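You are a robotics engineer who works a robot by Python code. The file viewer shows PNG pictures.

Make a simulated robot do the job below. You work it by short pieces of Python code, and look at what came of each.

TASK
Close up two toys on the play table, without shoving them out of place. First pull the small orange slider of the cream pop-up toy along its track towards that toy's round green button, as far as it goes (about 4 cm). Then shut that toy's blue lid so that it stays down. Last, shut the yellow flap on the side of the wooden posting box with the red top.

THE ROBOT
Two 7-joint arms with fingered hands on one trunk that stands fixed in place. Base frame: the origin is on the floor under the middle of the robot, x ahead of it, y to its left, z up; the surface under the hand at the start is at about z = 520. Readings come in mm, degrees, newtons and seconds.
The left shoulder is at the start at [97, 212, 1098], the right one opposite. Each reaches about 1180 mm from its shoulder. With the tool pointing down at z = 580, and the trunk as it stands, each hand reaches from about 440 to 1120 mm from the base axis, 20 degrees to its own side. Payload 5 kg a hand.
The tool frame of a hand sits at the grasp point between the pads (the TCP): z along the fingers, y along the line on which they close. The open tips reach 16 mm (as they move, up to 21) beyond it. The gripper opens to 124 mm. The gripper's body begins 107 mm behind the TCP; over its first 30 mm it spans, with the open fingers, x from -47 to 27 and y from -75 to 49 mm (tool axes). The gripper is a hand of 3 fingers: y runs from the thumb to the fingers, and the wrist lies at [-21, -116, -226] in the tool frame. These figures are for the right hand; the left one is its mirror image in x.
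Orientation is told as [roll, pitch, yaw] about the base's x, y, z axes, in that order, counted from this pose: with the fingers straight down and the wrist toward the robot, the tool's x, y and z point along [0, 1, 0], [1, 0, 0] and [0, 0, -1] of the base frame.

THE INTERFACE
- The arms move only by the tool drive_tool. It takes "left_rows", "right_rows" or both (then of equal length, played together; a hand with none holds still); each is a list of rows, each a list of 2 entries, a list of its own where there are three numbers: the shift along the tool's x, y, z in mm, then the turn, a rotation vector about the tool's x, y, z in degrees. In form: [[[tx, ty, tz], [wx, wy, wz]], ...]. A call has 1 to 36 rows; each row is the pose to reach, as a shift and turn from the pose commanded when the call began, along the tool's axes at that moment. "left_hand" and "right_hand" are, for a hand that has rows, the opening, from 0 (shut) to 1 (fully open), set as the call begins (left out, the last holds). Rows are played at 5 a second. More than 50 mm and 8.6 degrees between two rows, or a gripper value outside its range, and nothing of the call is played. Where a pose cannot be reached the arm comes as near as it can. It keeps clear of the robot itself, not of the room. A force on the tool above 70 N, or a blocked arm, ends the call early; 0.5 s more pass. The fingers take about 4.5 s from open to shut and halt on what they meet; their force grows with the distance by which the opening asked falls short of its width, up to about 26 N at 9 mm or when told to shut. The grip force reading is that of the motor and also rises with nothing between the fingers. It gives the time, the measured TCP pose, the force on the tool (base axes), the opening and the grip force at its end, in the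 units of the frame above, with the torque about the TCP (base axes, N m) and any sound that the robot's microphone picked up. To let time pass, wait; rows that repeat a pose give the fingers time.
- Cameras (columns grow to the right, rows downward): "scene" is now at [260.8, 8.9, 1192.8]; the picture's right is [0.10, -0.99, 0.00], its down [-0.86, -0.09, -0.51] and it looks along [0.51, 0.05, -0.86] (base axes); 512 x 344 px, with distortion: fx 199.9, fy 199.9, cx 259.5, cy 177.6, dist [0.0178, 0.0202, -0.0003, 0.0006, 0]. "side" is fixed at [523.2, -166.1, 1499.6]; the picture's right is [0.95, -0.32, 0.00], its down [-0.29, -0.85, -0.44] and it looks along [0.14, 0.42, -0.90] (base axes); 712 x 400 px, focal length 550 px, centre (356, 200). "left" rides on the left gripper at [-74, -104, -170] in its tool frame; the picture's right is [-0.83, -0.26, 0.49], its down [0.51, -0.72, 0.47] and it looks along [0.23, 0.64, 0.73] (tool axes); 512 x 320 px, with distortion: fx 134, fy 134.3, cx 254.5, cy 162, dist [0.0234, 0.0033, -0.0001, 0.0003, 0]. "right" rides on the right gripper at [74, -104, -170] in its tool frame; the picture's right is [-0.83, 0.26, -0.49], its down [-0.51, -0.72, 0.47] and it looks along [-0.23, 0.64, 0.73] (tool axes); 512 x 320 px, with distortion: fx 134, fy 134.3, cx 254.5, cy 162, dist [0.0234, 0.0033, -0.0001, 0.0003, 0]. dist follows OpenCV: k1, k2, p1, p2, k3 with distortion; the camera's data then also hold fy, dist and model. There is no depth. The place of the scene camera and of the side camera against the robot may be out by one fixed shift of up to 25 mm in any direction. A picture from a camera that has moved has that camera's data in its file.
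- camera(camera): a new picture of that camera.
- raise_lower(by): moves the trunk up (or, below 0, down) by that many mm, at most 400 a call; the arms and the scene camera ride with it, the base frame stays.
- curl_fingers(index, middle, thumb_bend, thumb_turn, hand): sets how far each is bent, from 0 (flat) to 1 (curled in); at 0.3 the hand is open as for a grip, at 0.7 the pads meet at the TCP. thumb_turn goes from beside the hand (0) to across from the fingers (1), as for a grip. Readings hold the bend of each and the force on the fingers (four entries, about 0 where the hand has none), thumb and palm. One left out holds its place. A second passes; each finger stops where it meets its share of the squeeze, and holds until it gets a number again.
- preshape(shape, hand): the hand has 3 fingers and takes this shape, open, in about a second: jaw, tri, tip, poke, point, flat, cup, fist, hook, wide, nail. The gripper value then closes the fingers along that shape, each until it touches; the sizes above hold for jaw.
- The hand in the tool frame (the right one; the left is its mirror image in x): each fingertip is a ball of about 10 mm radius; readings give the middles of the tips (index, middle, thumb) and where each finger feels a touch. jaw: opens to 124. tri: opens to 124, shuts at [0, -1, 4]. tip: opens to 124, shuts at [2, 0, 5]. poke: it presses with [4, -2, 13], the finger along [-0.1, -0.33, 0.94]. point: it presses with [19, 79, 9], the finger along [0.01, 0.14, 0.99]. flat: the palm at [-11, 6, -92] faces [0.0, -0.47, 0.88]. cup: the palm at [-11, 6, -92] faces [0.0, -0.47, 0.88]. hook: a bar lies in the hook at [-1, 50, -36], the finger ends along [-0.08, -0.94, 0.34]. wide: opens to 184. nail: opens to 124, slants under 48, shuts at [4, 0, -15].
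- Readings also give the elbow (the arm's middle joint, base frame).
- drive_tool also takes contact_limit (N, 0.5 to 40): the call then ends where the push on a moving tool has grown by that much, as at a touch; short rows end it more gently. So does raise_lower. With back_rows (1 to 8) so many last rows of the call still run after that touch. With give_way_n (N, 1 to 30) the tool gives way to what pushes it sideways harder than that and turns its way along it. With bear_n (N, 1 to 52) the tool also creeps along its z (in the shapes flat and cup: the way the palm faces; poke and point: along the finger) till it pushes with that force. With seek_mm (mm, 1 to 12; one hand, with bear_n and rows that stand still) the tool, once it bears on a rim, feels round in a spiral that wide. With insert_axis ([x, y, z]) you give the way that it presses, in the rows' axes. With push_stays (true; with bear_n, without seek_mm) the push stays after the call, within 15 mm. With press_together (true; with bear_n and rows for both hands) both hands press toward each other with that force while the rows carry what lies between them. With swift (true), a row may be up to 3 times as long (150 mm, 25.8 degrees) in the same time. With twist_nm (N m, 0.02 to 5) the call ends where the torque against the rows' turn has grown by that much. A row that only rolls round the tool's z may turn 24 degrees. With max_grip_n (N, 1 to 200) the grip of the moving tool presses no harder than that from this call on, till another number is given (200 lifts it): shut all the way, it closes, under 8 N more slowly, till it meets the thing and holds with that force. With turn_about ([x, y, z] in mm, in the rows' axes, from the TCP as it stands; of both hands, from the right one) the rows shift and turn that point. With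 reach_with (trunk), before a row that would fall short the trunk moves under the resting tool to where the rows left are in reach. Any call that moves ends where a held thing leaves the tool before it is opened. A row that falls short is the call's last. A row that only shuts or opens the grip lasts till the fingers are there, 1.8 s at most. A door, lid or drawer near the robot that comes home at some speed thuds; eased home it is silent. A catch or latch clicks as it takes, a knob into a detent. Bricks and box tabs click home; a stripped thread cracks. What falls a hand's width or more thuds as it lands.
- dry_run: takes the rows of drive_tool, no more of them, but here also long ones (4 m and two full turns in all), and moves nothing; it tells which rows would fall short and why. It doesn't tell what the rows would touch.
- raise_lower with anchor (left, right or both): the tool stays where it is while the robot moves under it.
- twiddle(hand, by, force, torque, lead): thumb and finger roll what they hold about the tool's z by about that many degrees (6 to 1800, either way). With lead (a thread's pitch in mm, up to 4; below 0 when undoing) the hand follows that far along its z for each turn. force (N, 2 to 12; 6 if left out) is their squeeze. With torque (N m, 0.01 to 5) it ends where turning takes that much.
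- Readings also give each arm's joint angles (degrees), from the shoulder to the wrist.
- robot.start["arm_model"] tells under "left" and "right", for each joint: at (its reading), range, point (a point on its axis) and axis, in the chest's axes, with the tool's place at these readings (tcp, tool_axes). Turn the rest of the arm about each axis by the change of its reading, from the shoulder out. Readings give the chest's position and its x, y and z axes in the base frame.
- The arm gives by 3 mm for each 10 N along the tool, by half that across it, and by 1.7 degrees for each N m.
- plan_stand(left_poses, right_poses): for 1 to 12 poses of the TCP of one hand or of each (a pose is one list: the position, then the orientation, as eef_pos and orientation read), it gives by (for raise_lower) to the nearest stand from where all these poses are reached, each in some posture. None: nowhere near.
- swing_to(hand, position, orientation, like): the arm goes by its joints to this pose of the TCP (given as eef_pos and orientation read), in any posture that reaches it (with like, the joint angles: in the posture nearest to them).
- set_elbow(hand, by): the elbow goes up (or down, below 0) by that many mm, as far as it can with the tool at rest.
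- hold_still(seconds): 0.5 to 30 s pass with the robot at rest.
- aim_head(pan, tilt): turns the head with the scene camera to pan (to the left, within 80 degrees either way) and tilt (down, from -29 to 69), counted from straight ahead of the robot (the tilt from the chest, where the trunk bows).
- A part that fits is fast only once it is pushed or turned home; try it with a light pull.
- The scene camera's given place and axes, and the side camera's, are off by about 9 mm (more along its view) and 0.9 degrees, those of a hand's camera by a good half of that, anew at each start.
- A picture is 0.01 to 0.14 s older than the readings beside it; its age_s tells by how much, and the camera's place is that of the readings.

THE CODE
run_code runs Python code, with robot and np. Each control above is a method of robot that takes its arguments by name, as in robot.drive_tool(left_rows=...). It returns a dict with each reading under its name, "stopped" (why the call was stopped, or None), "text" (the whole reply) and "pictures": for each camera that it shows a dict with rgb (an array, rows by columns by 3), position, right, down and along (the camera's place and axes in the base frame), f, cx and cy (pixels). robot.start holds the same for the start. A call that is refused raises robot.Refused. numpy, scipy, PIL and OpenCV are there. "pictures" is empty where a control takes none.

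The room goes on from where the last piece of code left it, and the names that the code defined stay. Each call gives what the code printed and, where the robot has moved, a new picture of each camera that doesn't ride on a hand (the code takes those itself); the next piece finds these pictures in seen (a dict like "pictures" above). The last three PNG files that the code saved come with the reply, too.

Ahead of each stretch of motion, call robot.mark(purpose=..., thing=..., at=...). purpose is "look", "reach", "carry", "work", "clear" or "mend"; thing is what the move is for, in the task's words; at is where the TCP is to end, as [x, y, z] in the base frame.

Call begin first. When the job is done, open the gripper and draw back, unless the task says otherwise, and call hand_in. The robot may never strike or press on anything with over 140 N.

Request:
begin()

```text
The code runs in /workdir/runs/start0.
time: 0.0
left_eef_pos: [665.3, 472.8, 776.0]
left_orientation: [0.1, 0.0, 0.1]
left_ft_force: [0.2, -0.1, -0.2]
left_torque: [0.0, -0.03, 0.01]
left_finger_gap: 123.6
left_grasp_force: 0.0
left_shape: jaw
left_bend: [0.3, 0.3, 0.3, 0.97]
left_finger forces: [0.1, 0.0, 0.0, 0.0, 0.1, 0.0]
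left_fingertips: [[-8.8, 71.1, 3.6], [15.9, 71.6, 5.0], [-0.1, -71.8, 2.3]]
left_joint angles: [41.8, 49.7, 9.4, 117.0, 47.2, -84.1, 14.7]
left_elbow: [165.1, 581.2, 799.0]
right_eef_pos: [733.6, -267.8, 794.6]
right_orientation: [0.0, 0.0, 0.0]
right_ft_force: [0.0, -0.5, 0.3]
right_torque: [0.01, 0.0, 0.01]
right_finger_gap: 123.7
right_grasp_force: 0.0
right_shape: jaw
right_bend: [0.3, 0.3, 0.3, 0.97]
right_finger forces: [0.0, 0.0, 0.1, 0.0, 0.0, 0.0]
right_fingertips: [[9.0, 71.5, 4.1], [-16.1, 71.9, 5.0], [-0.6, -71.5, 1.5]]
right_joint angles: [71.7, 50.1, -32.0, 118.7, 40.0, -86.6, 41.9]
right_elbow: [311.5, -564.7, 855.2]
trunk travel left (down, up): [-287.0, 276.0]
chest position: [79.8, 0.8, 1109.9]
chest axes: [[0.8134, 0.0003, -0.5817], [-0.0004, 1.0, 0.0], [0.5817, 0.0002, 0.8134]]
head pan, tilt: [5.8, 59.3]
at 0 s; pictures: scene, side
```

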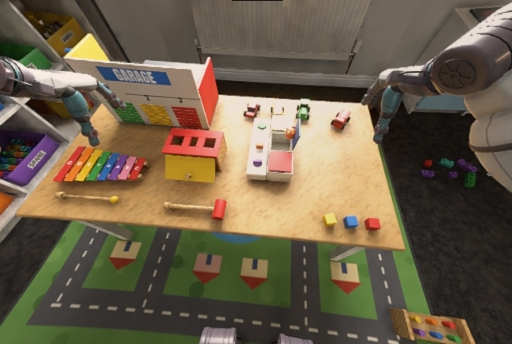

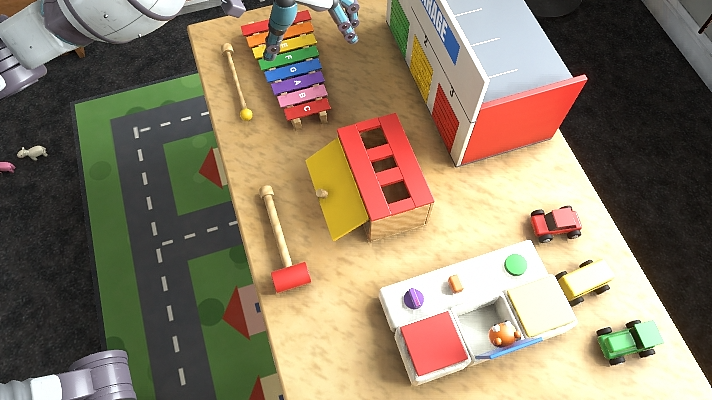

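```python
from PIL import Image
import cv2, json
print(robot.start.keys())
pics={}
for c in ['scene','side','left','right']:
    r=robot.camera(camera=c)
    p=r['pictures'][c]; pics[c]=p
    print(c,{k:v for k,v in p.items() if k!='rgb'})
def crop(p,box,s,name):
    im=Image.fromarray(p['rgb'] if isinstance(p,dict) else p).crop(box)
    im=im.resize((im.width*s,im.height*s),Image.BICUBIC); im.save(name)
crop(pics['side'],(360,220,600,400),5,'a.png')
crop(pics['scene'],(150,95,330,205),7,'b.png')
crop(pics['side'],(290,100,450,260),6,'c.png')
print(robot.start['arm_model'])
```

```text
dict_keys(['stopped', 'text', 'time', 'left_eef_pos', 'left_orientation', 'left_ft_force', 'left_torque', 'left_finger_gap', 'left_grasp_force', 'left_shape', 'left_bend', 'left_finger forces', 'left_fingertips', 'left_joint angles', 'left_elbow', 'right_eef_pos', 'right_orientation', 'right_ft_force', 'right_torque', 'right_finger_gap', 'right_grasp_force', 'right_shape', 'right_bend', 'right_finger forces', 'right_fingertips', 'right_joint angles', 'right_elbow', 'trunk travel left (down, up)', 'chest position', 'chest axes', 'head pan, tilt', 'pictures', 'arm_model'])
scene {'position': array([ 260.8,    8.9, 1192.8]), 'right': array([ 0.1019, -0.9948,  0.    ]), 'down': array([-0.8554, -0.0877, -0.5105]), 'along': array([ 0.5078,  0.052 , -0.8599]), 'f': 199.9, 'cx': 259.5, 'cy': 177.6, 'fy': 199.9, 'dist': array([ 0.0178,  0.0202, -0.0003,  0.0006,  0.    ]), 'model': 'radial', 'age_s': 0.037}
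side {'position': array([ 523.2, -166.1, 1499.6]), 'right': array([ 0.9478, -0.319 ,  0.    ]), 'down': array([-0.2858, -0.8492, -0.4441]), 'along': array([ 0.1417,  0.4209, -0.896 ]), 'f': 549.5, 'cx': 356.0, 'cy': 200.0, 'age_s': 0.025}
left {'position': array([560.7, 401.7, 947.3]), 'right': array([-0.2592, -0.8308, -0.4924]), 'down': array([-0.7227,  0.5051, -0.4718]), 'along': array([ 0.6408,  0.2335, -0.7314]), 'f': 134.0, 'cx': 254.5, 'cy': 162.0, 'fy': 134.3, 'dist': array([ 0.0234,  0.0033, -0.0001,  0.0003,  0.    ]), 'model': 'radial', 'age_s': 0.022}
right {'position': array([ 628.2, -196.2,  963.8]), 'right': array([ 0.261 , -0.8294,  0.4939]), 'down': array([-0.7215, -0.5075, -0.4711]), 'along': array([ 0.6414, -0.2334, -0.7309]), 'f': 134.0, 'cx': 254.5, 'cy': 162.0, 'fy': 134.3, 'dist': array([ 0.0234,  0.0033, -0.0001,  0.0003,  0.    ]), 'model': 'radial', 'age_s': 0.029}
{'left': {'at': [41.79, 49.7, 9.37, 117.01, 47.18, -84.12, 14.73], 'range': [[-66.0, 170.0], [-23.0, 147.0], [-147.0, 147.0], [2.0, 144.0], [-164.0, 164.0], [-115.0, 115.0], [-172.0, 172.0]], 'point': [[20.0, 127.9, 0.0], [20.0, 211.7, 0.0], [81.9, 321.2, -69.2], [249.7, 580.4, -203.8], [328.6, 570.8, -81.6], [444.5, 495.0, 184.9], [497.0, 495.0, 168.4]], 'axis': [[0.0, -1.0, 0.0], [0.7456, 0.0, 0.6664], [-0.431, -0.7627, 0.4822], [0.6229, -0.6382, -0.4525], [-0.3859, 0.2525, -0.8873], [-0.0758, -0.9672, -0.2423], [-0.9541, -0.0002, 0.2995]], 'slides': [False, False, False, False, False, False, False], 'tcp': [669.9, 473.7, 68.8], 'tool_axes': [[-0.0003, 1.0, -0.0002], [0.8134, 0.0004, 0.5817], [0.5817, 0.0, -0.8134]]}, 'right': {'at': [71.72, 50.09, -32.04, 118.74, 40.03, -86.56, 41.93], 'range': [[-66.0, 170.0], [-23.0, 147.0], [-147.0, 147.0], [2.0, 144.0], [-164.0, 164.0], [-115.0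, 115.0], [-172.0, 172.0]], 'point': [[20.0, -128.0, 0.0], [20.0, -211.7, 0.0], [107.4, -321.8, -28.9], [334.9, -566.5, -71.9], [404.7, -490.5, 31.0], [488.5, -290.1, 238.4], [541.0, -290.1, 221.9]], 'axis': [[0.0, -1.0, 0.0], [-0.3136, 0.0, -0.9495], [0.6092, -0.7671, -0.2012], [-0.451, -0.5438, 0.7077], [0.279, 0.6673, 0.6906], [0.1999, -0.7438, 0.6378], [0.9543, 0.0002, -0.2989]], 'slides': [False, False, False, False, False, False, False], 'tcp': [714.0, -268.7, 122.4], 'tool_axes': [[-0.0003, 1.0, -0.0002], [0.813, 0.0003, 0.5822], [0.5822, 0.0, -0.813]]}}
at 0 s; pictures: a.png, b.png, c.png
```

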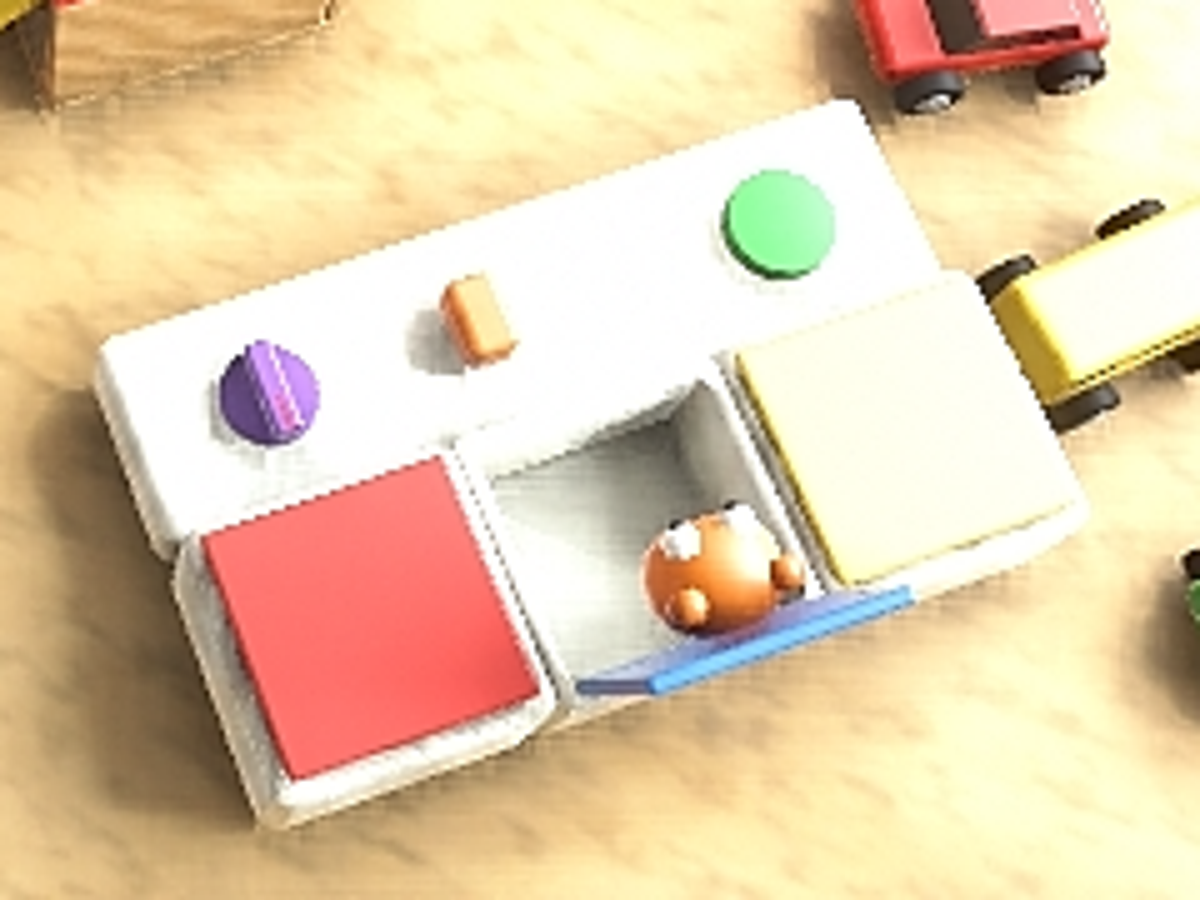

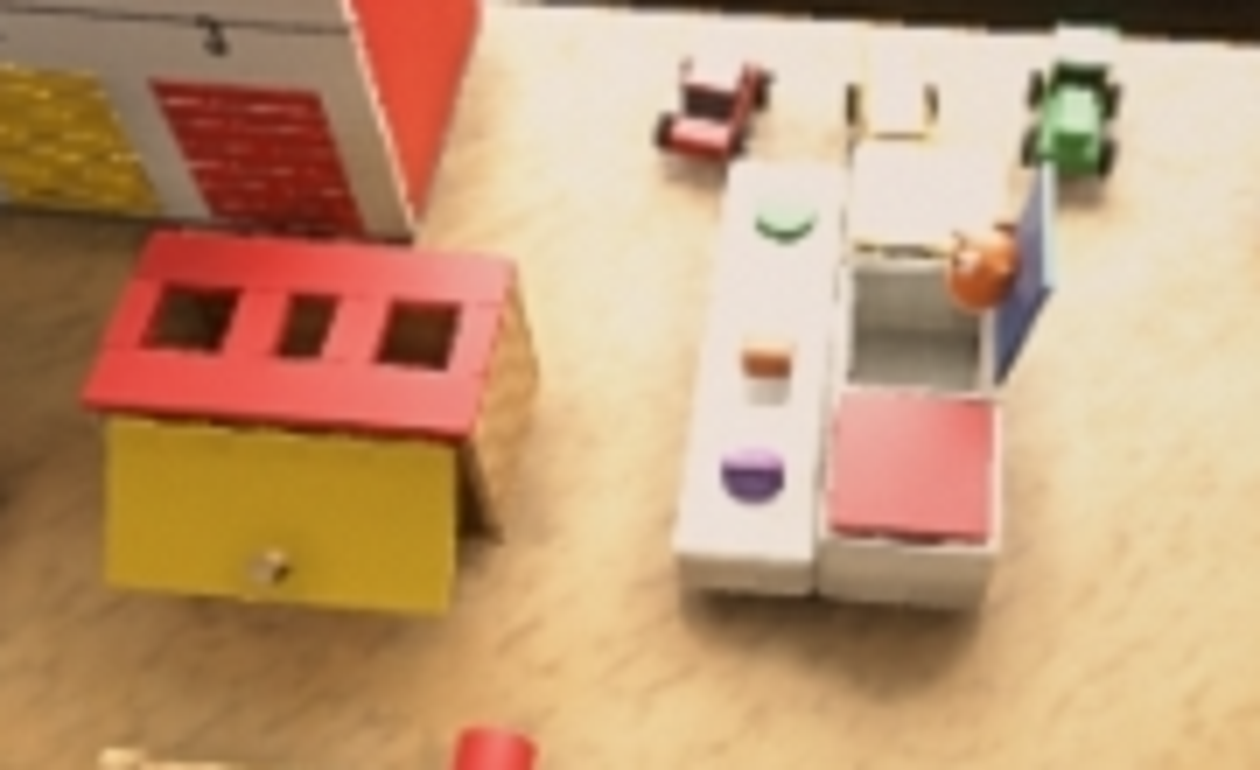

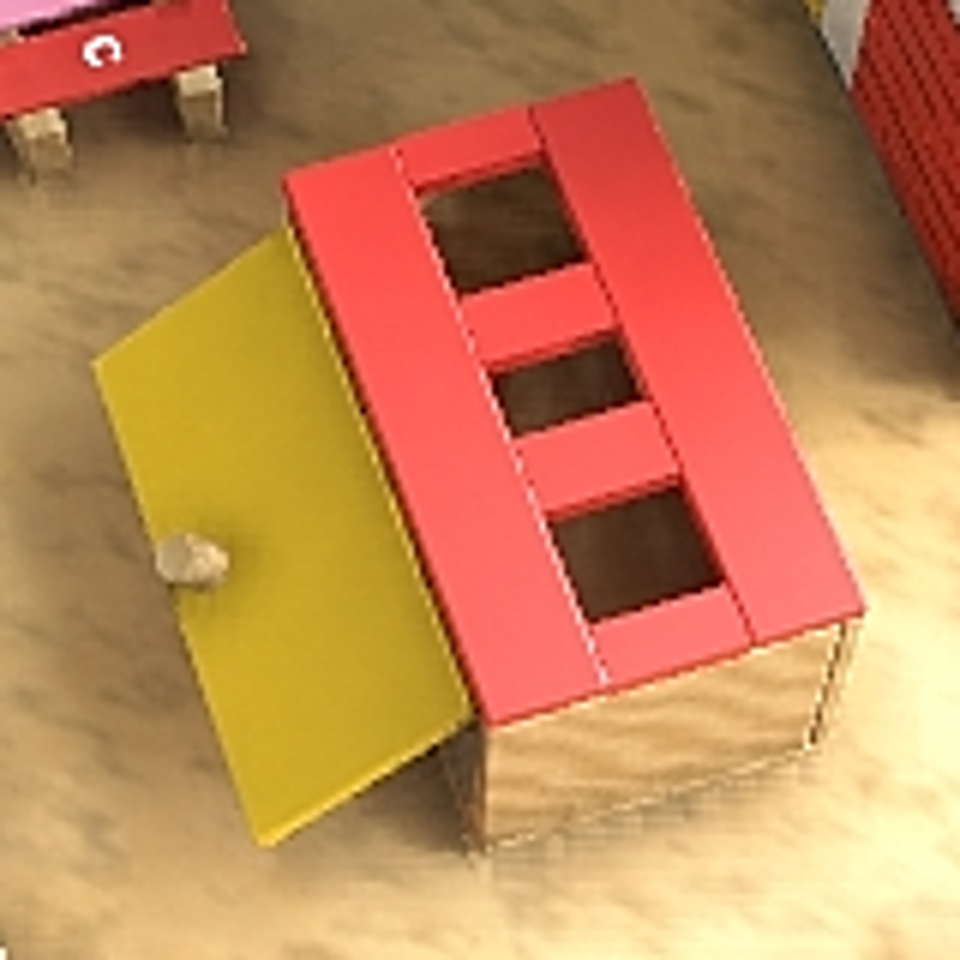

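```python
crop(pics['left'],(0,0,512,320),3,'a.png')
crop(pics['right'],(0,0,512,320),3,'b.png')
crop(pics['scene'],(0,0,512,344),3,'c.png')
def ray(p,uv):
    K=np.array([[p['f'],0,p['cx']],[0,p.get('fy',p['f']),p['cy']],[0,0,1.]])
    d=np.array(p.get('dist',np.zeros(5)),float)
    n=cv2.undistortPoints(np.array([[uv]],float),K,d)[0,0]
    v=p['right']*n[0]+p['down']*n[1]+p['along']
    return np.array(p['position']),v/np.linalg.norm(v)
def proj(p,X):
    X=np.array(X,float)-p['position']
    c=np.array([X@p['right'],X@p['down'],X@p['along']])
    K=np.array([[p['f'],0,p['cx']],[0,p.get('fy',p['f']),p['cy']],[0,0,1.]])
    d=np.array(p.get('dist',np.zeros(5)),float)
    return cv2.projectPoints(c[None],np.zeros(3),np.zeros(3),K,d)[0][0,0]
def tri(*obs):
    A=np.zeros((3,3));b=np.zeros(3);rs=[]
    for p,uv in obs:
        o,v=ray(p,uv);M=np.eye(3)-np.outer(v,v);A+=M;b+=M@o;rs.append((o,M))
    X=np.linalg.solve(A,b)
    return X.round(1),[round(float(np.linalg.norm(M@(X-o))),1) for o,M in rs]
def onz(p,uv,z):
    o,v=ray(p,uv);return (o+v*(z-o[2])/v[2]).round(1)
sa=lambda u,v:(360+u/5-.5,220+v/5-.5)
sc=lambda u,v:(290+u/6-.5,100+v/6-.5)
sb=lambda u,v:(150+u/7-.5,95+v/7-.5)
S,C=pics['side'],pics['scene']
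pairs={'slider top':(sa(482,315),sb(767,350)),'green':(sa(780,220),sb(785,215)),'purple':(sa(272,388),sb(752,470)),
'red nl':(sa(203,537),sb(829,530)),'red nr':(sa(292,778),sb(990,538)),'red fr':(sa(538,690),sb(992,402)),'red fl':(sa(441,456),sb(842,392)),
'blue top near':(sa(655,686),sb(1052,288)),'blue top far':(sa(910,595),sb(1048,160)),'blue bottom near':(sa(578,686),sb(1000,385)),
'yellow nl':(sa(738,352),sb(853,243)),'deck nl':(sa(102,345),sb(675,550)),'deck fl':(sa(850,100),sb(732,165)),'head':(sa(712,572),sb(982,272)),
'box nl':(sc(284,177),sb(82,402)),'box nr':(sc(492,722),sb(468,432)),'box fr':(sc(865,606),sb(514,258)),'box fl':(sc(634,77),sb(155,230)),
'flap l':(sc(94,364),sb(105,582)),'flap r':(sc(262,845),sb(447,611)),'knob':(sc(182,560),sb(265,567)),'box foot nr':(sc(485,852),sb(497,540)),'flap hinge r':(sc(470,712),sb(456,445))}
for k,(a,b) in pairs.items(): print(k,*tri((S,a),(C,b)))
```

```text
slider top [787.1  63.7 563.5] [0.9, 0.9]
green [907.7  65.1 551.1] [0.7, 0.7]
purple [708.7  64.5 554.1] [0.4, 0.4]
red nl [664.5  19.2 568.6] [0.4, 0.4]
red nr [663.  -64.8 576.6] [0.5, 0.5]
red fr [749.2 -64.2 580.2] [0.4, 0.4]
red fl [750.2  18.4 577.2] [0.5, 0.5]
blue top near [763.8 -83.2 657.5] [0.0, 0.0]
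blue top far [847.2 -81.8 663.8] [2.2, 2.2]
blue bottom near [761.9 -67.8 580.2] [0.2, 0.2]
yellow nl [862.   19.8 577.7] [1.1, 1.1]
deck nl [658.6 101.4 543.8] [0.5, 0.5]
deck fl [958.1 103.6 541.4] [2.0, 2.0]
head [807.2 -52.3 619.3] [0.5, 0.5]
box nl [678.1 412.1 607.4] [1.5, 1.5]
box nr [677.6 207.  610.5] [1.3, 1.3]
box fr [795.4 205.6 614.4] [1.2, 1.2]
box fl [797.8 410.9 611. ] [1.9, 1.9]
flap l [605.7 400.3 546.5] [1.3, 1.3]
flap r [606.8 216.  546.7] [0.5, 0.5]
knob [609.9 307.3 570.9] [0.8, 0.8]
box foot nr [678.9 209.6 503.6] [2.2, 2.2]
flap hinge r [673.4 214.1 604.3] [0.8, 0.8]
at 0 s; pictures: a.png, b.png, c.png
```

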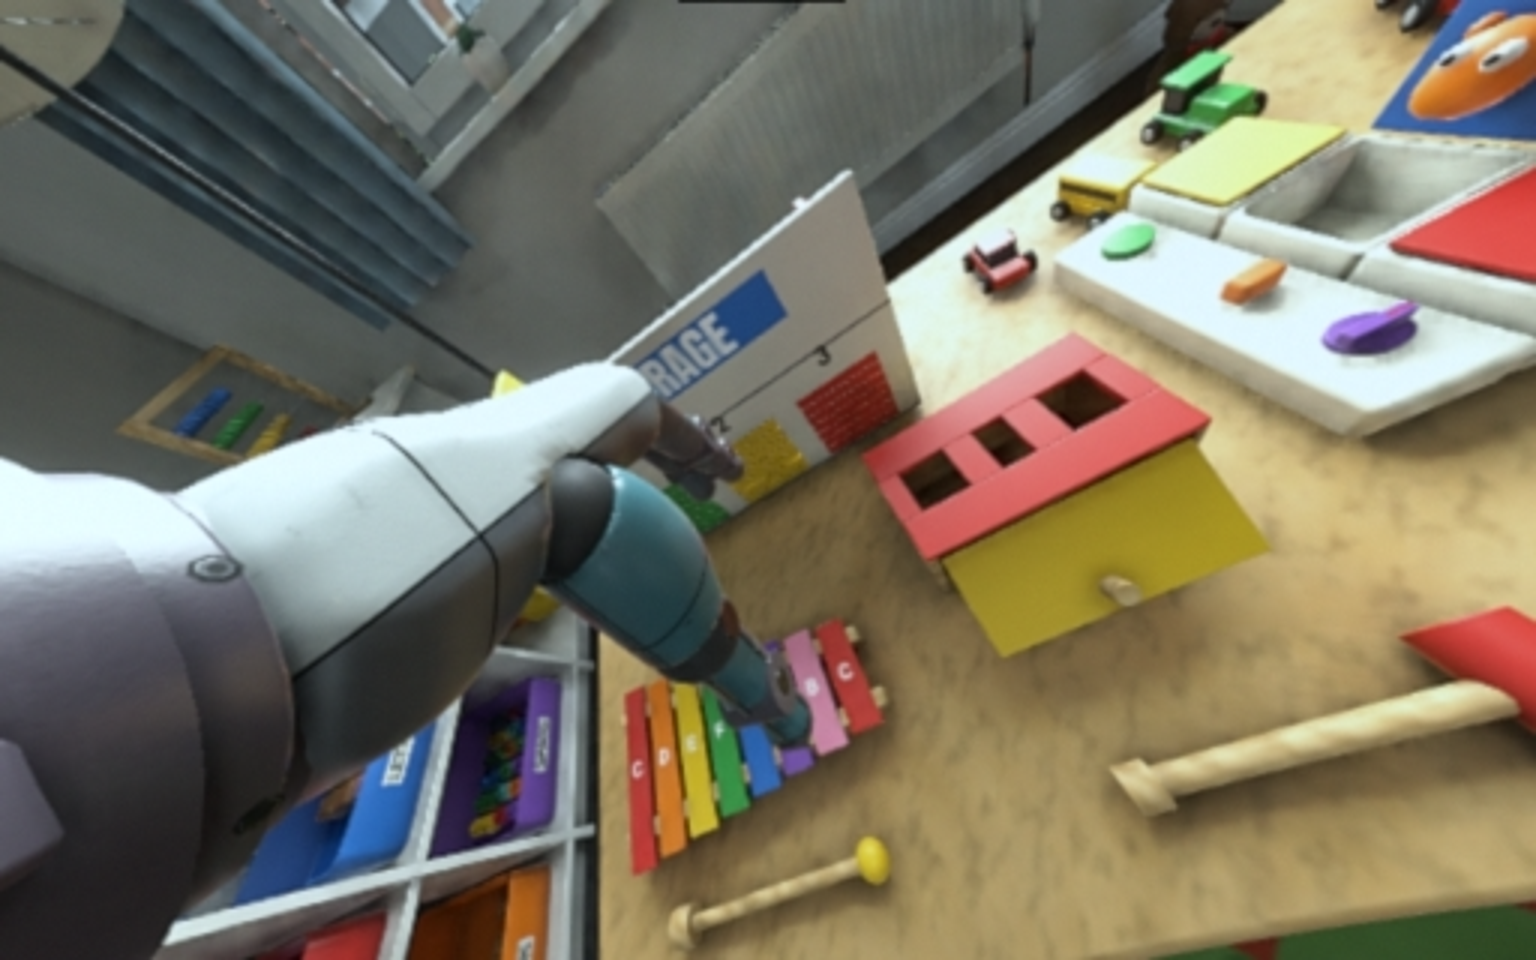

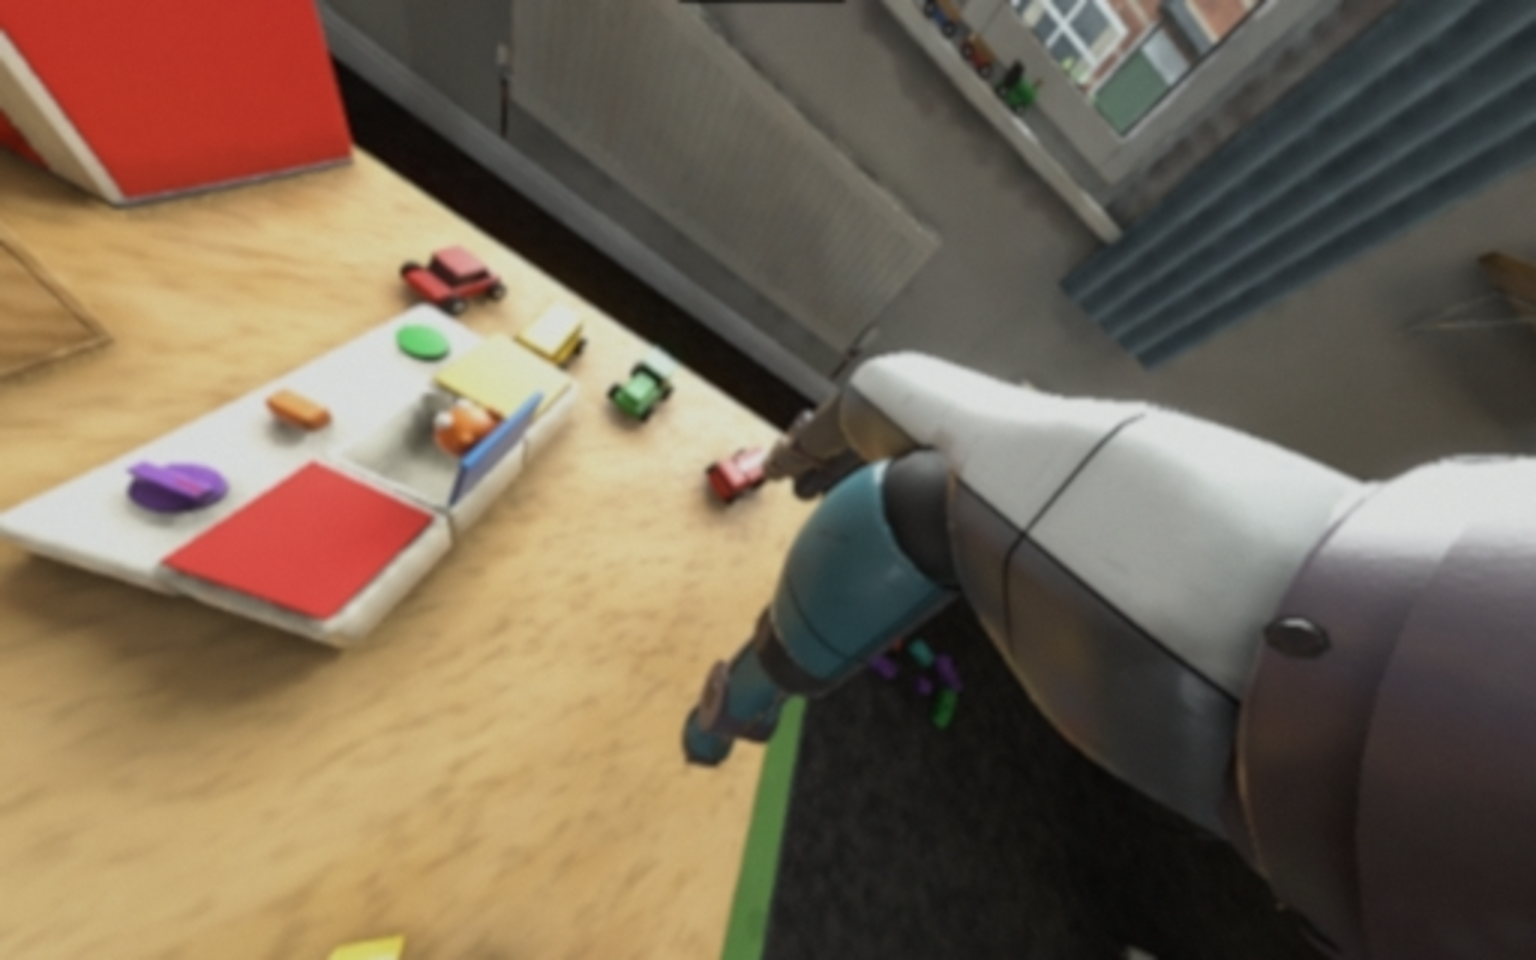

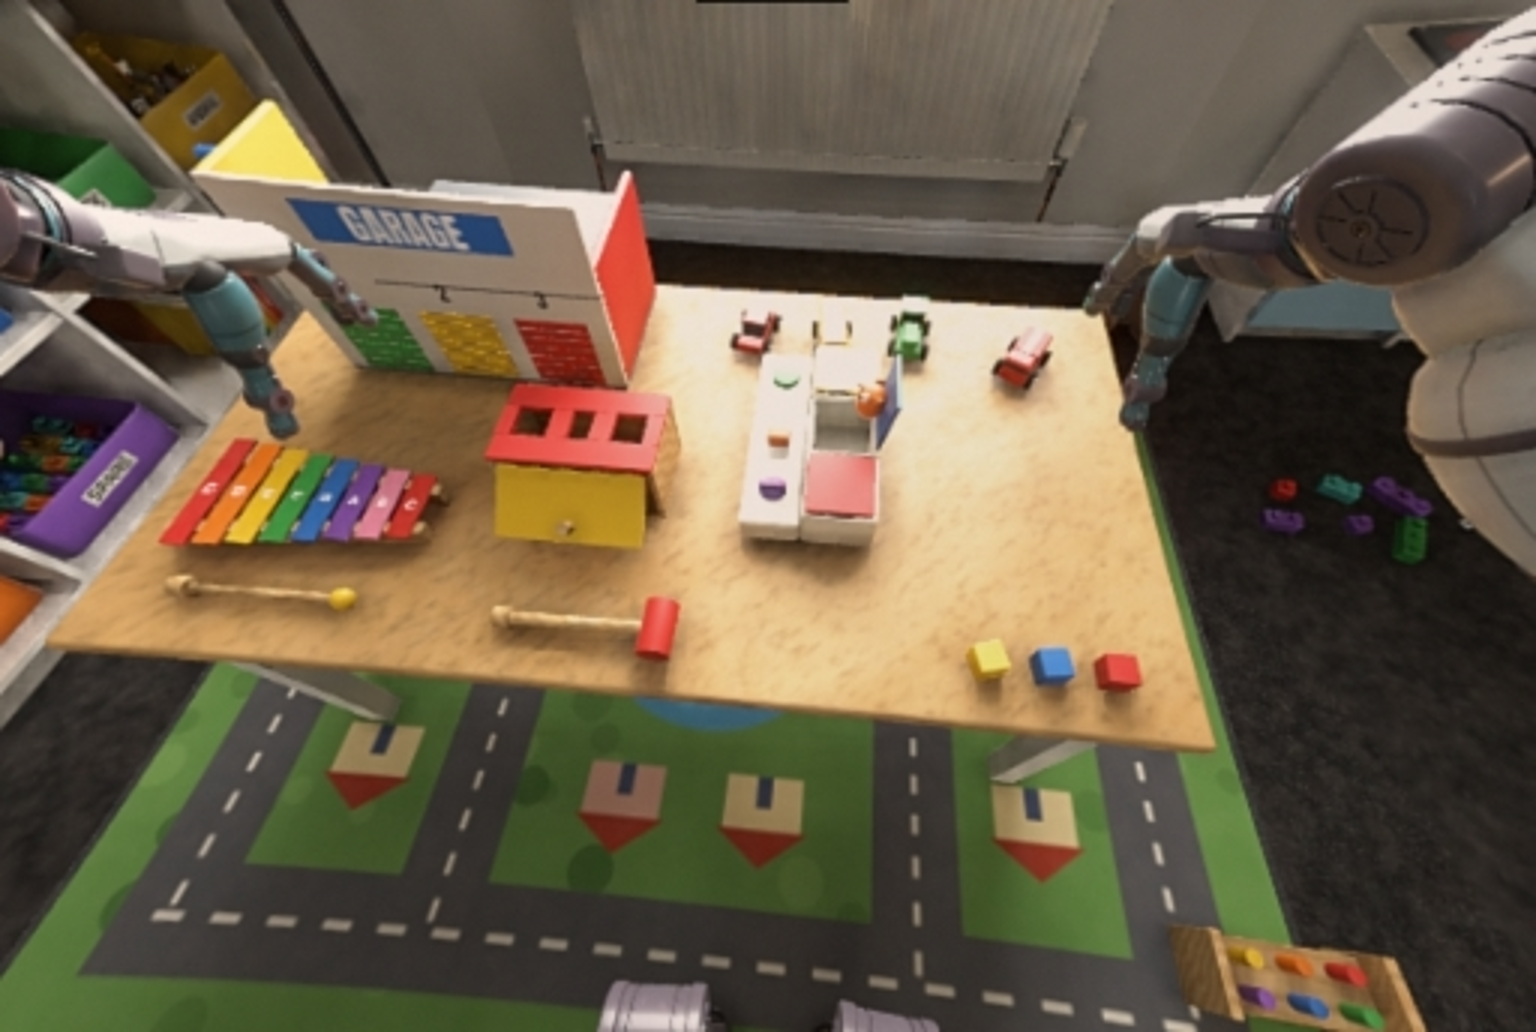

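```python
def avg(c,n=4):
    ps=[robot.camera(camera=c)['pictures'][c] for _ in range(n)]
    p=dict(ps[0]);p['rgb']=np.mean([q['rgb'] for q in ps],0).round().astype(np.uint8);return p
L,R=pics['left'],pics['right']
crop(L,(272,0,512,230),5,'a.png')
crop(R,(0,40,220,230),6,'b.png')
a=Image.fromarray(C['rgb']).crop((60,70,140,160)).resize((640,720),Image.BICUBIC)
b=Image.fromarray(C['rgb']).crop((345,70,405,160)).resize((480,720),Image.BICUBIC)
c=Image.fromarray(S['rgb']).crop((250,0,370,70)).resize((960,560),Image.BICUBIC)
im=Image.new('RGB',(1120,1280));im.paste(a,(0,0));im.paste(b,(640,0));im.paste(c,(0,720))
from scipy.spatial.transform import Rotation as Ro
B0=np.array([[0,1,0],[1,0,0],[0,0,-1.]]).T
def Rm(o): return Ro.from_euler('xyz',o,degrees=True).as_matrix()@B0
def tips(st,h): return np.array(st[h+'_eef_pos'])+np.array(st[h+'_fingertips'])@Rm(st[h+'_orientation']).T
from PIL import ImageDraw
d=ImageDraw.Draw(im)
def dot(d,x,y,col='red',r=4): d.ellipse((x-r,y-r,x+r,y+r),outline=col,width=2)
for t in tips(robot.start,'left'):
    u=proj(C,t);dot(d,(u[0]+.5-60)*8,(u[1]+.5-70)*8);print(t,u)
    u=proj(S,t);dot(d,(u[0]+.5-250)*8,(u[1]+.5)*8+720);print(u)
for t in tips(robot.start,'right'):
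    u=proj(C,t);dot(d,(u[0]+.5-345)*8+640,(u[1]+.5-70)*8);print(t,u)
im.save('c.png')
```

```text
[736.41523961 464.13040283 772.38464659] [128.57715136 102.37298589]
[356.60453002  41.50117176]
[736.87212504 488.83364371 771.02775834] [120.96100577 101.94226477]
[352.32876029  31.67883088]
[593.50027688 472.57869998 773.69982897] [102.32483509 136.60621198]
[274.91759765  58.01905562]
[ 805.1 -258.8  790.5] [366.57306976  98.83353319]
[ 805.5 -283.9  789.6] [375.14002016  99.43756968]
[ 662.1 -268.4  793.1] [379.65815471 134.00426513]
at 0 s; pictures: a.png, b.png, c.png
```

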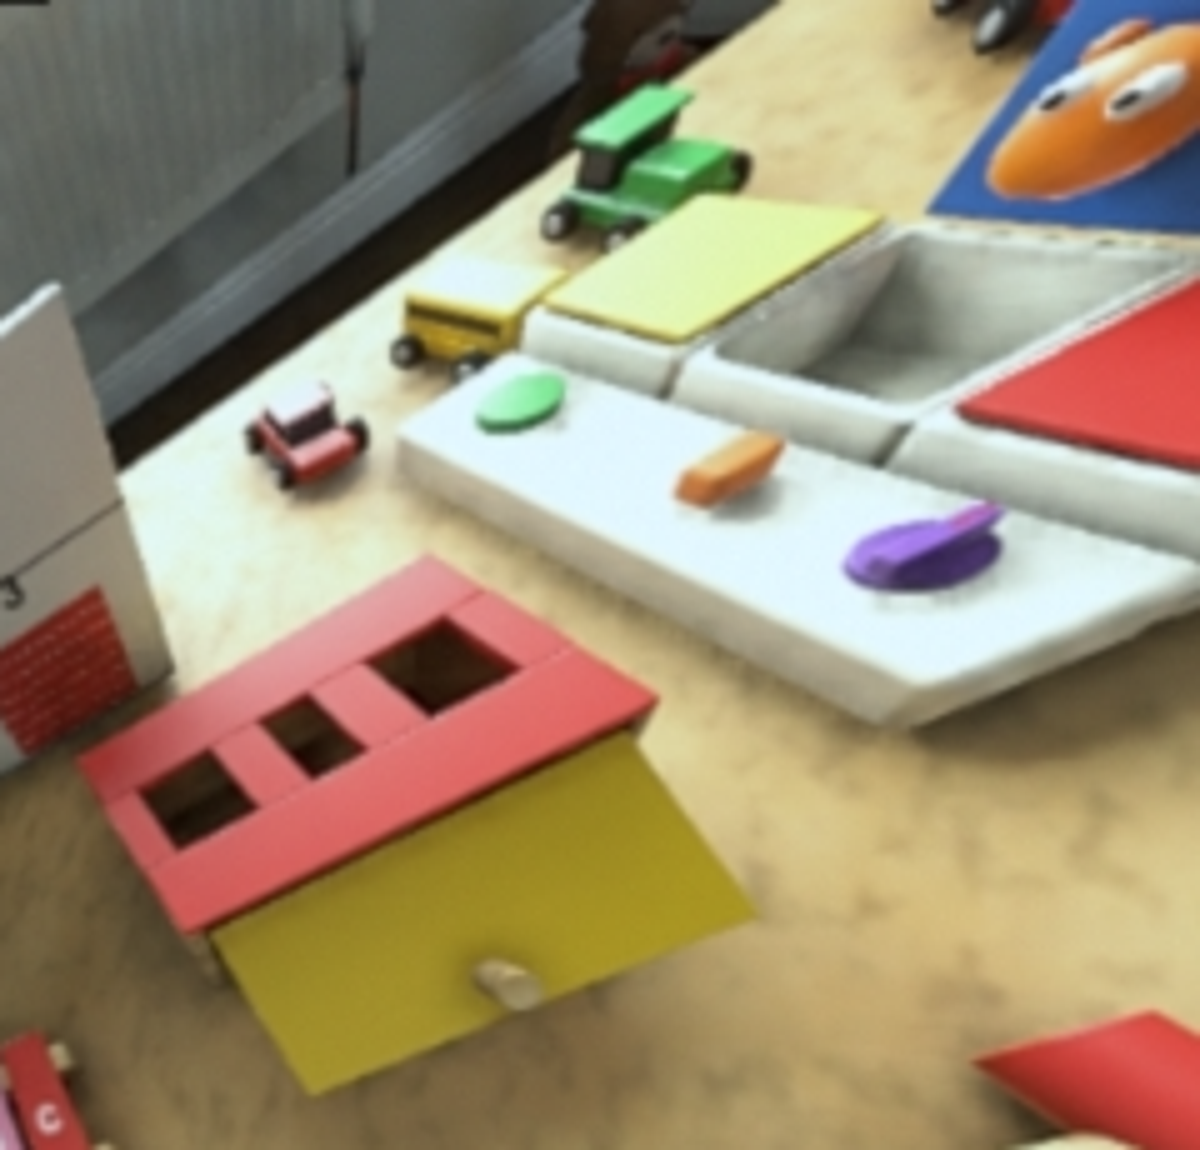

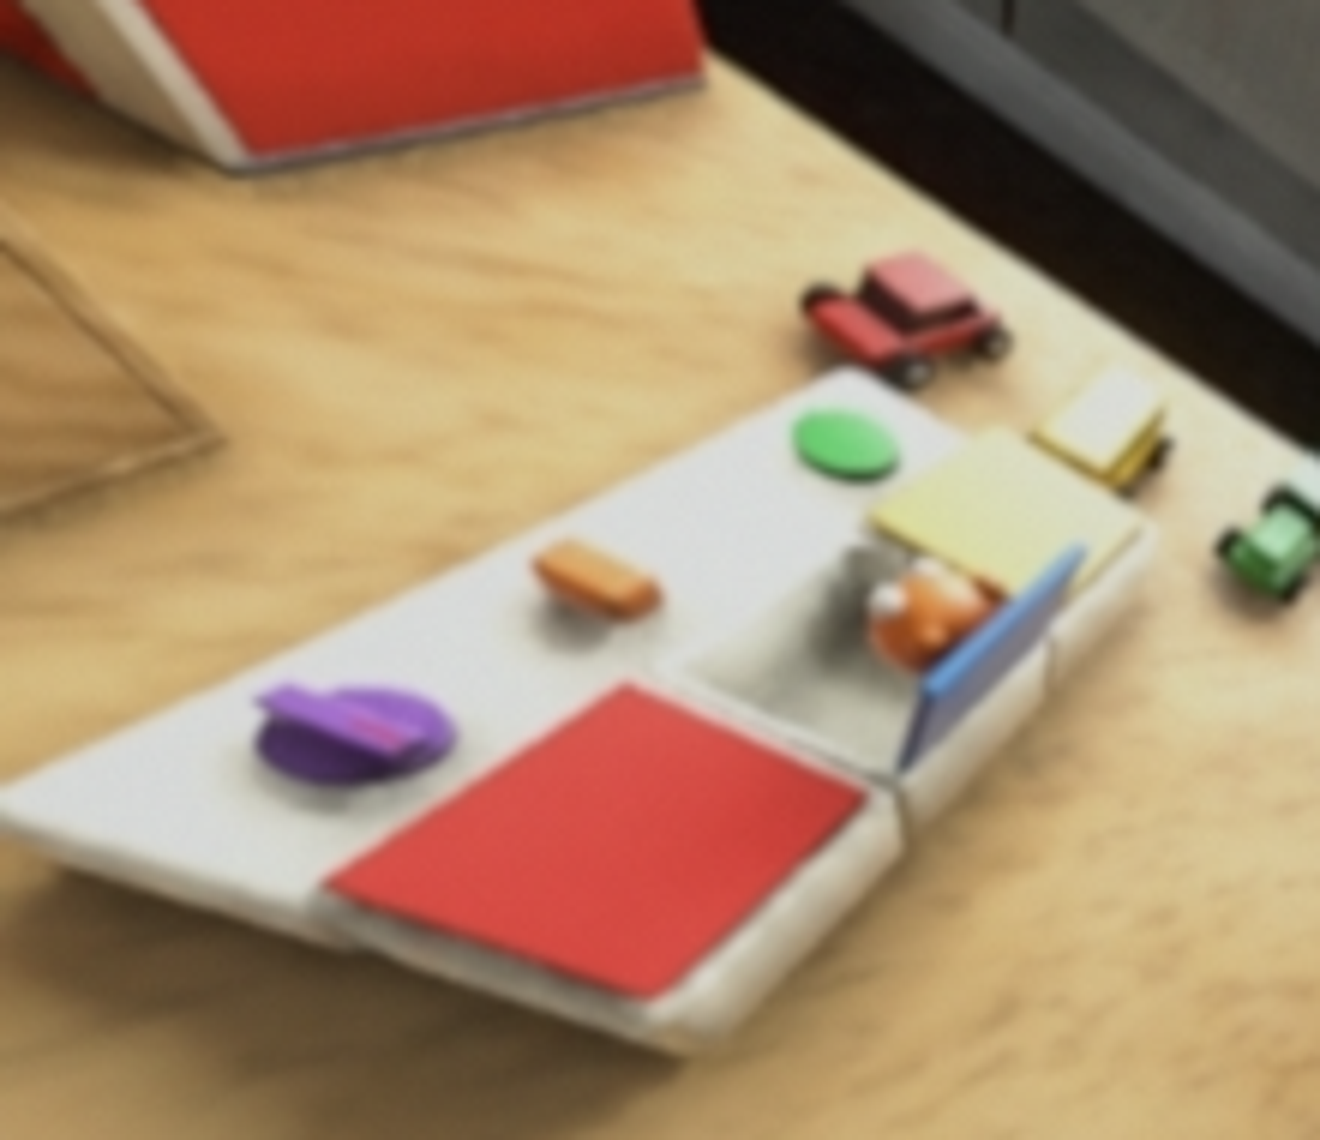

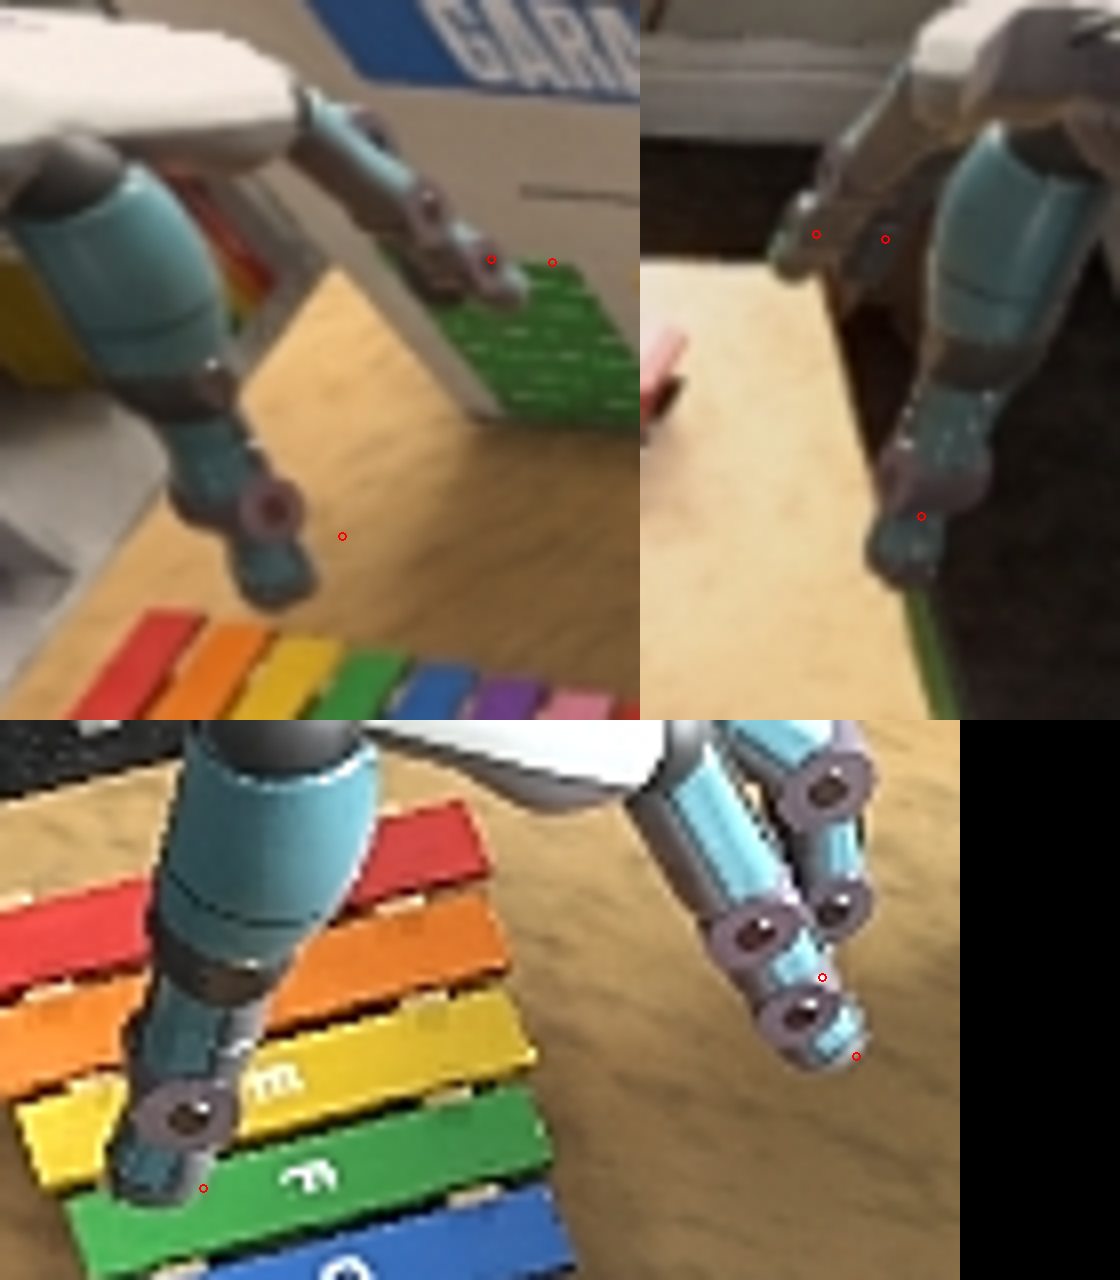

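```python
from scipy.optimize import least_squares
la=lambda u,v:(272+u/5-.5,v/5-.5)
rb=lambda u,v:(u/6-.5,40+v/6-.5)
f3=lambda u,v:(u/3-.5,v/3-.5)
obs=[] # (cam name, picture, point name or xyz, uv, sigma)
for k,(a,b) in pairs.items():
    if k in('purple','deck nl','deck fl','flap hinge r','blue top far'): sg=2
    else: sg=.7
    obs+= [('side',S,k,a,sg),('scene',C,k,b,sg)]
for k,uv,sg in [('slider top',la(735,456),1.2),('green',la(521,399),.7),('red nl',None,0),('red fl',la(957,406),.7),('yellow nl',la(683,336),.7),('yellow fl',la(543,301),.7),('yellow nr',la(885,213),.8),
 ('box nl',la(187,931),.7),('box nr',la(659,698),.7),('box fr',la(430,554),.7),('box fl',la(79,761),.7),('flap l',la(314,1094),.7),('flap r',la(756,914),.7),('knob',la(520,990),1),('garage foot',f3(919,404),1),('garage top',f3(850,172),1.5)]:
    if uv: obs.append(('left',L,k,uv,sg))
for k,uv,sg in [('slider top',rb(597,567),1.2),('green',rb(846,441),.7),('red nl',rb(322,884),.7),('red fl',rb(627,682),.7),('red nr',rb(650,998),.7),('red fr',rb(869,797),.7),('yellow nl',rb(868,516),.7),('yellow fl',rb(1000,428),1),
 ('blue top near',rb(926,688),1),('blue top far',rb(1080,548),1),('blue bottom near',rb(903,768),1),('garage foot',rb(228,174),1),('garage back',rb(705,84),1)]:
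    obs.append(('right',R,k,uv,sg))
obs+=[('side',S,'yellow nr',sa(848,582),.8),('scene',C,'garage foot',sb(412,241),1),('side',S,'garage foot',(456.5,167),1.5),('scene',C,'garage back',f3(656,287),1.5)]
tl,tr=tips(robot.start,'left'),tips(robot.start,'right')
obs+=[('scene',C,tl[2],(60+275/8-.5,70+572/8-.5),1),('scene',C,tl[0],(60+502/8-.5,70+284/8-.5),1),
('scene',C,tr[2],(345+(902-640)/8-.5,70+552/8-.5),1),('scene',C,tr[0],(345+(795-640)/8-.5,70+254/8-.5),1),
('side',S,tl[2],(250+157/8-.5,(1163-720)/8-.5),1),('side',S,tl[0],(250+826/8-.5,(1035-720)/8-.5),1.2)]
cams=['scene','side','left','right']
def corr(p,x):
    A=np.array([p['right'],p['down'],p['along']]).T
    q=dict(p);q['position']=p['position']+A@x[:3]
    A2=A@Ro.from_rotvec(np.radians(x[3:6])).as_matrix()
    q['right'],q['down'],q['along']=A2.T;return q
def ba(obs,extra=None):
    names=sorted({o[2] for o in obs if isinstance(o[2],str)})
    names=[n for n in names if sum(1 for o in obs if isinstance(o[2],str) and o[2]==n)>1]
    ob=[o for o in obs if not isinstance(o[2],str) or o[2] in names]
    X0=[tri(*[(o[1],o[3]) for o in ob if isinstance(o[2],str) and o[2]==n])[0] for n in names]
    def res(x):
        cx={c:x[6*i:6*i+6] for i,c in enumerate(cams)};P=dict(zip(names,x[24:].reshape(-1,3)))
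        r=[]
        for c,p,k,uv,sg in ob:
            r+=list((proj(corr(p,cx[c]),P[k] if isinstance(k,str) else k)-uv)/sg)
        for c in cams:
            s=(13,.7) if c in('scene','side') else (3.5,.4)
            r+=list(cx[c][:3]/s[0])+list(cx[c][3:]/s[1])
        for g in (['box nl','box nr','box fr','box fl'],['red nl','red nr','red fl','red fr','yellow nl','yellow fl','yellow nr']):
            z=np.array([P[n][2] for n in g]);r+=list((z-z.mean())/.7)
        r.append((P['box foot nr'][2]-520)/4)
        if extra: r+=extra(P)
        return np.array(r)
    s=least_squares(res,np.r_[np.zeros(24),np.ravel(X0)],loss='soft_l1')
    x=s.x
    return {c:x[6*i:6*i+6] for i,c in enumerate(cams)},dict(zip(names,x[24:].reshape(-1,3))),s,ob
CX,P,s,ob=ba(obs)
np.set_printoptions(precision=1,suppress=True)
for c in cams: print(c,CX[c])
for k in P: print(k,P[k])
print(np.sqrt(np.mean(s.fun**2)))
for i,o in enumerate(ob):
    e=s.fun[2*i:2*i+2]
    if np.abs(e).max()>1.5: print(o[0],o[2],e)
```

```text
scene [  6.2 -12.9   9.8  -0.    0.4   0.1]
side [ 2.6  1.   0.8 -0.2  0.4 -0.3]
left [ 4.9  0.2 -1.6 -0.2  1.   0.2]
right [ 2.4 -0.4  2.6 -0.1  0.7  0.1]
blue bottom near [768.2 -75.5 590.8]
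blue top far [852.  -89.6 668.8]
blue top near [768.1 -90.1 669.6]
box fl [799.9 390.1 626.7]
box foot nr [684.6 193.9 520.1]
box fr [799.2 192.  626.7]
box nl [682.2 389.4 626.6]
box nr [682.5 192.4 626.5]
deck fl [961.1  92.  553. ]
deck nl [664.8  89.5 559.4]
flap hinge r [678.5 199.4 620. ]
flap l [612.4 379.2 564.9]
flap r [613.7 201.6 562.1]
garage back [1118.3  291.6  528.3]
garage foot [903.8 294.1 524. ]
green [908.3  53.3 570.5]
head [811.9 -60.3 630.2]
knob [616.3 290.1 587. ]
purple [714.3  53.8 568.5]
red fl [756.2   9.8 587.5]
red fr [755.8 -72.4 587.7]
red nl [670.1   9.1 587.6]
red nr [670.2 -72.2 587.7]
slider top [790.9  52.3 580. ]
yellow fl [953.    9.5 587.6]
yellow nl [866.8  10.4 587.8]
yellow nr [867.3 -72.4 587.7]
0.4069427837498904
at 0 s; pictures: none, as the robot has not moved
```

```python
from scipy.spatial.transform import Slerp
from scipy.special import comb
st=robot.start
cmd={h:(np.array(st[h+'_eef_pos'],float),Rm(st[h+'_orientation'])) for h in('left','right')}
def rows_for(h,poses):
    p0,R0=cmd[h]
    return [[(R0.T@(np.array(p)-p0)).tolist(),np.degrees(Ro.from_matrix(R0.T@Rr).as_rotvec()).tolist()] for p,Rr in poses]
def bez(h,ctrl,n,R1=None):
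    p0,R0=cmd[h];R1=R0 if R1 is None else R1
    cp=np.array([p0]+[np.array(c,float) for c in ctrl]);m=len(cp)-1
    t=np.linspace(0,1,400);pts=sum(comb(m,i)*((1-t)**(m-i)*t**i)[:,None]*cp[i] for i in range(m+1))
    sl=np.r_[0,np.cumsum(np.linalg.norm(np.diff(pts,axis=0),axis=1))];sl/=sl[-1]
    u=np.arange(1,n+1)/n;u=(1-np.cos(np.pi*u))/2
    sp=Slerp([0,1],Ro.from_matrix([R0,R1]))
    return [(np.array([np.interp(a,sl,pts[:,k]) for k in range(3)]),sp(min(a,1)).as_matrix()) for a in u]
def show(r,h):
    print('t',r['time'],'stopped',r['stopped'])
    for k in('eef_pos','orientation','ft_force','torque','finger_gap','grasp_force','finger forces','fingertips'): print(' ',k,r.get(h+'_'+k))
    known=('left_','right_','time','trunk','chest','head')
    for l in r['text'].split('\n'):
        if not l.startswith(known) or 'touch' in l or 'mean' in l: print('  >',l)
def go(h,poses,grip=None,**kw):
    global st
    a={h+'_rows':rows_for(h,poses)}
    if grip is not None: a[h+'_hand']=grip
    r=robot.drive_tool(**a,**kw);st=r
    if r['stopped'] or 'bear_n' in kw or 'give_way_n' in kw: cmd[h]=(np.array(r[h+'_eef_pos'],float),Rm(r[h+'_orientation']))
    else: cmd[h]=(np.array(poses[-1][0],float),poses[-1][1])
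    show(r,h);return r
path=bez('right',[(770,-60,790),(791,56,770),(791,56,618)],17,Rm([0,0,0]))
for p,_ in path: print(p)
d=robot.dry_run(right_rows=rows_for('right',path+[(np.array(q),Rm([0,0,0])) for q in[(791,56,578),(833,56,578),(830,56,710),(812,-120,710),(812,-120,655),(812,-12,602)]]))
print(d['text'])
```

```text
[ 734.2 -264.2  794.5]
[ 736.1 -253.6  794.3]
[ 739.1 -236.4  793.7]
[ 743.2 -213.1  792.9]
[ 748.2 -184.5  791.4]
[ 754.  -151.7  788.8]
[ 760.3 -115.9  784.6]
[767.  -78.5 777.8]
[773.6 -41.3 767. ]
[779.7  -7.  750.5]
[784.7  20.9 727.5]
[788.   39.5 700.1]
[789.8  49.6 673. ]
[790.7  54.1 649.8]
[790.9  55.6 632.4]
[791.   56.  621.6]
[791.  56. 618.]
every row is in reach
right fingertips at the last pose, as now bent (base frame): [[882.0, -4.0, 598.0], [883.0, -29.0, 597.0], [739.0, -13.0, 600.0]]
at 0 s; pictures: scene, side
```

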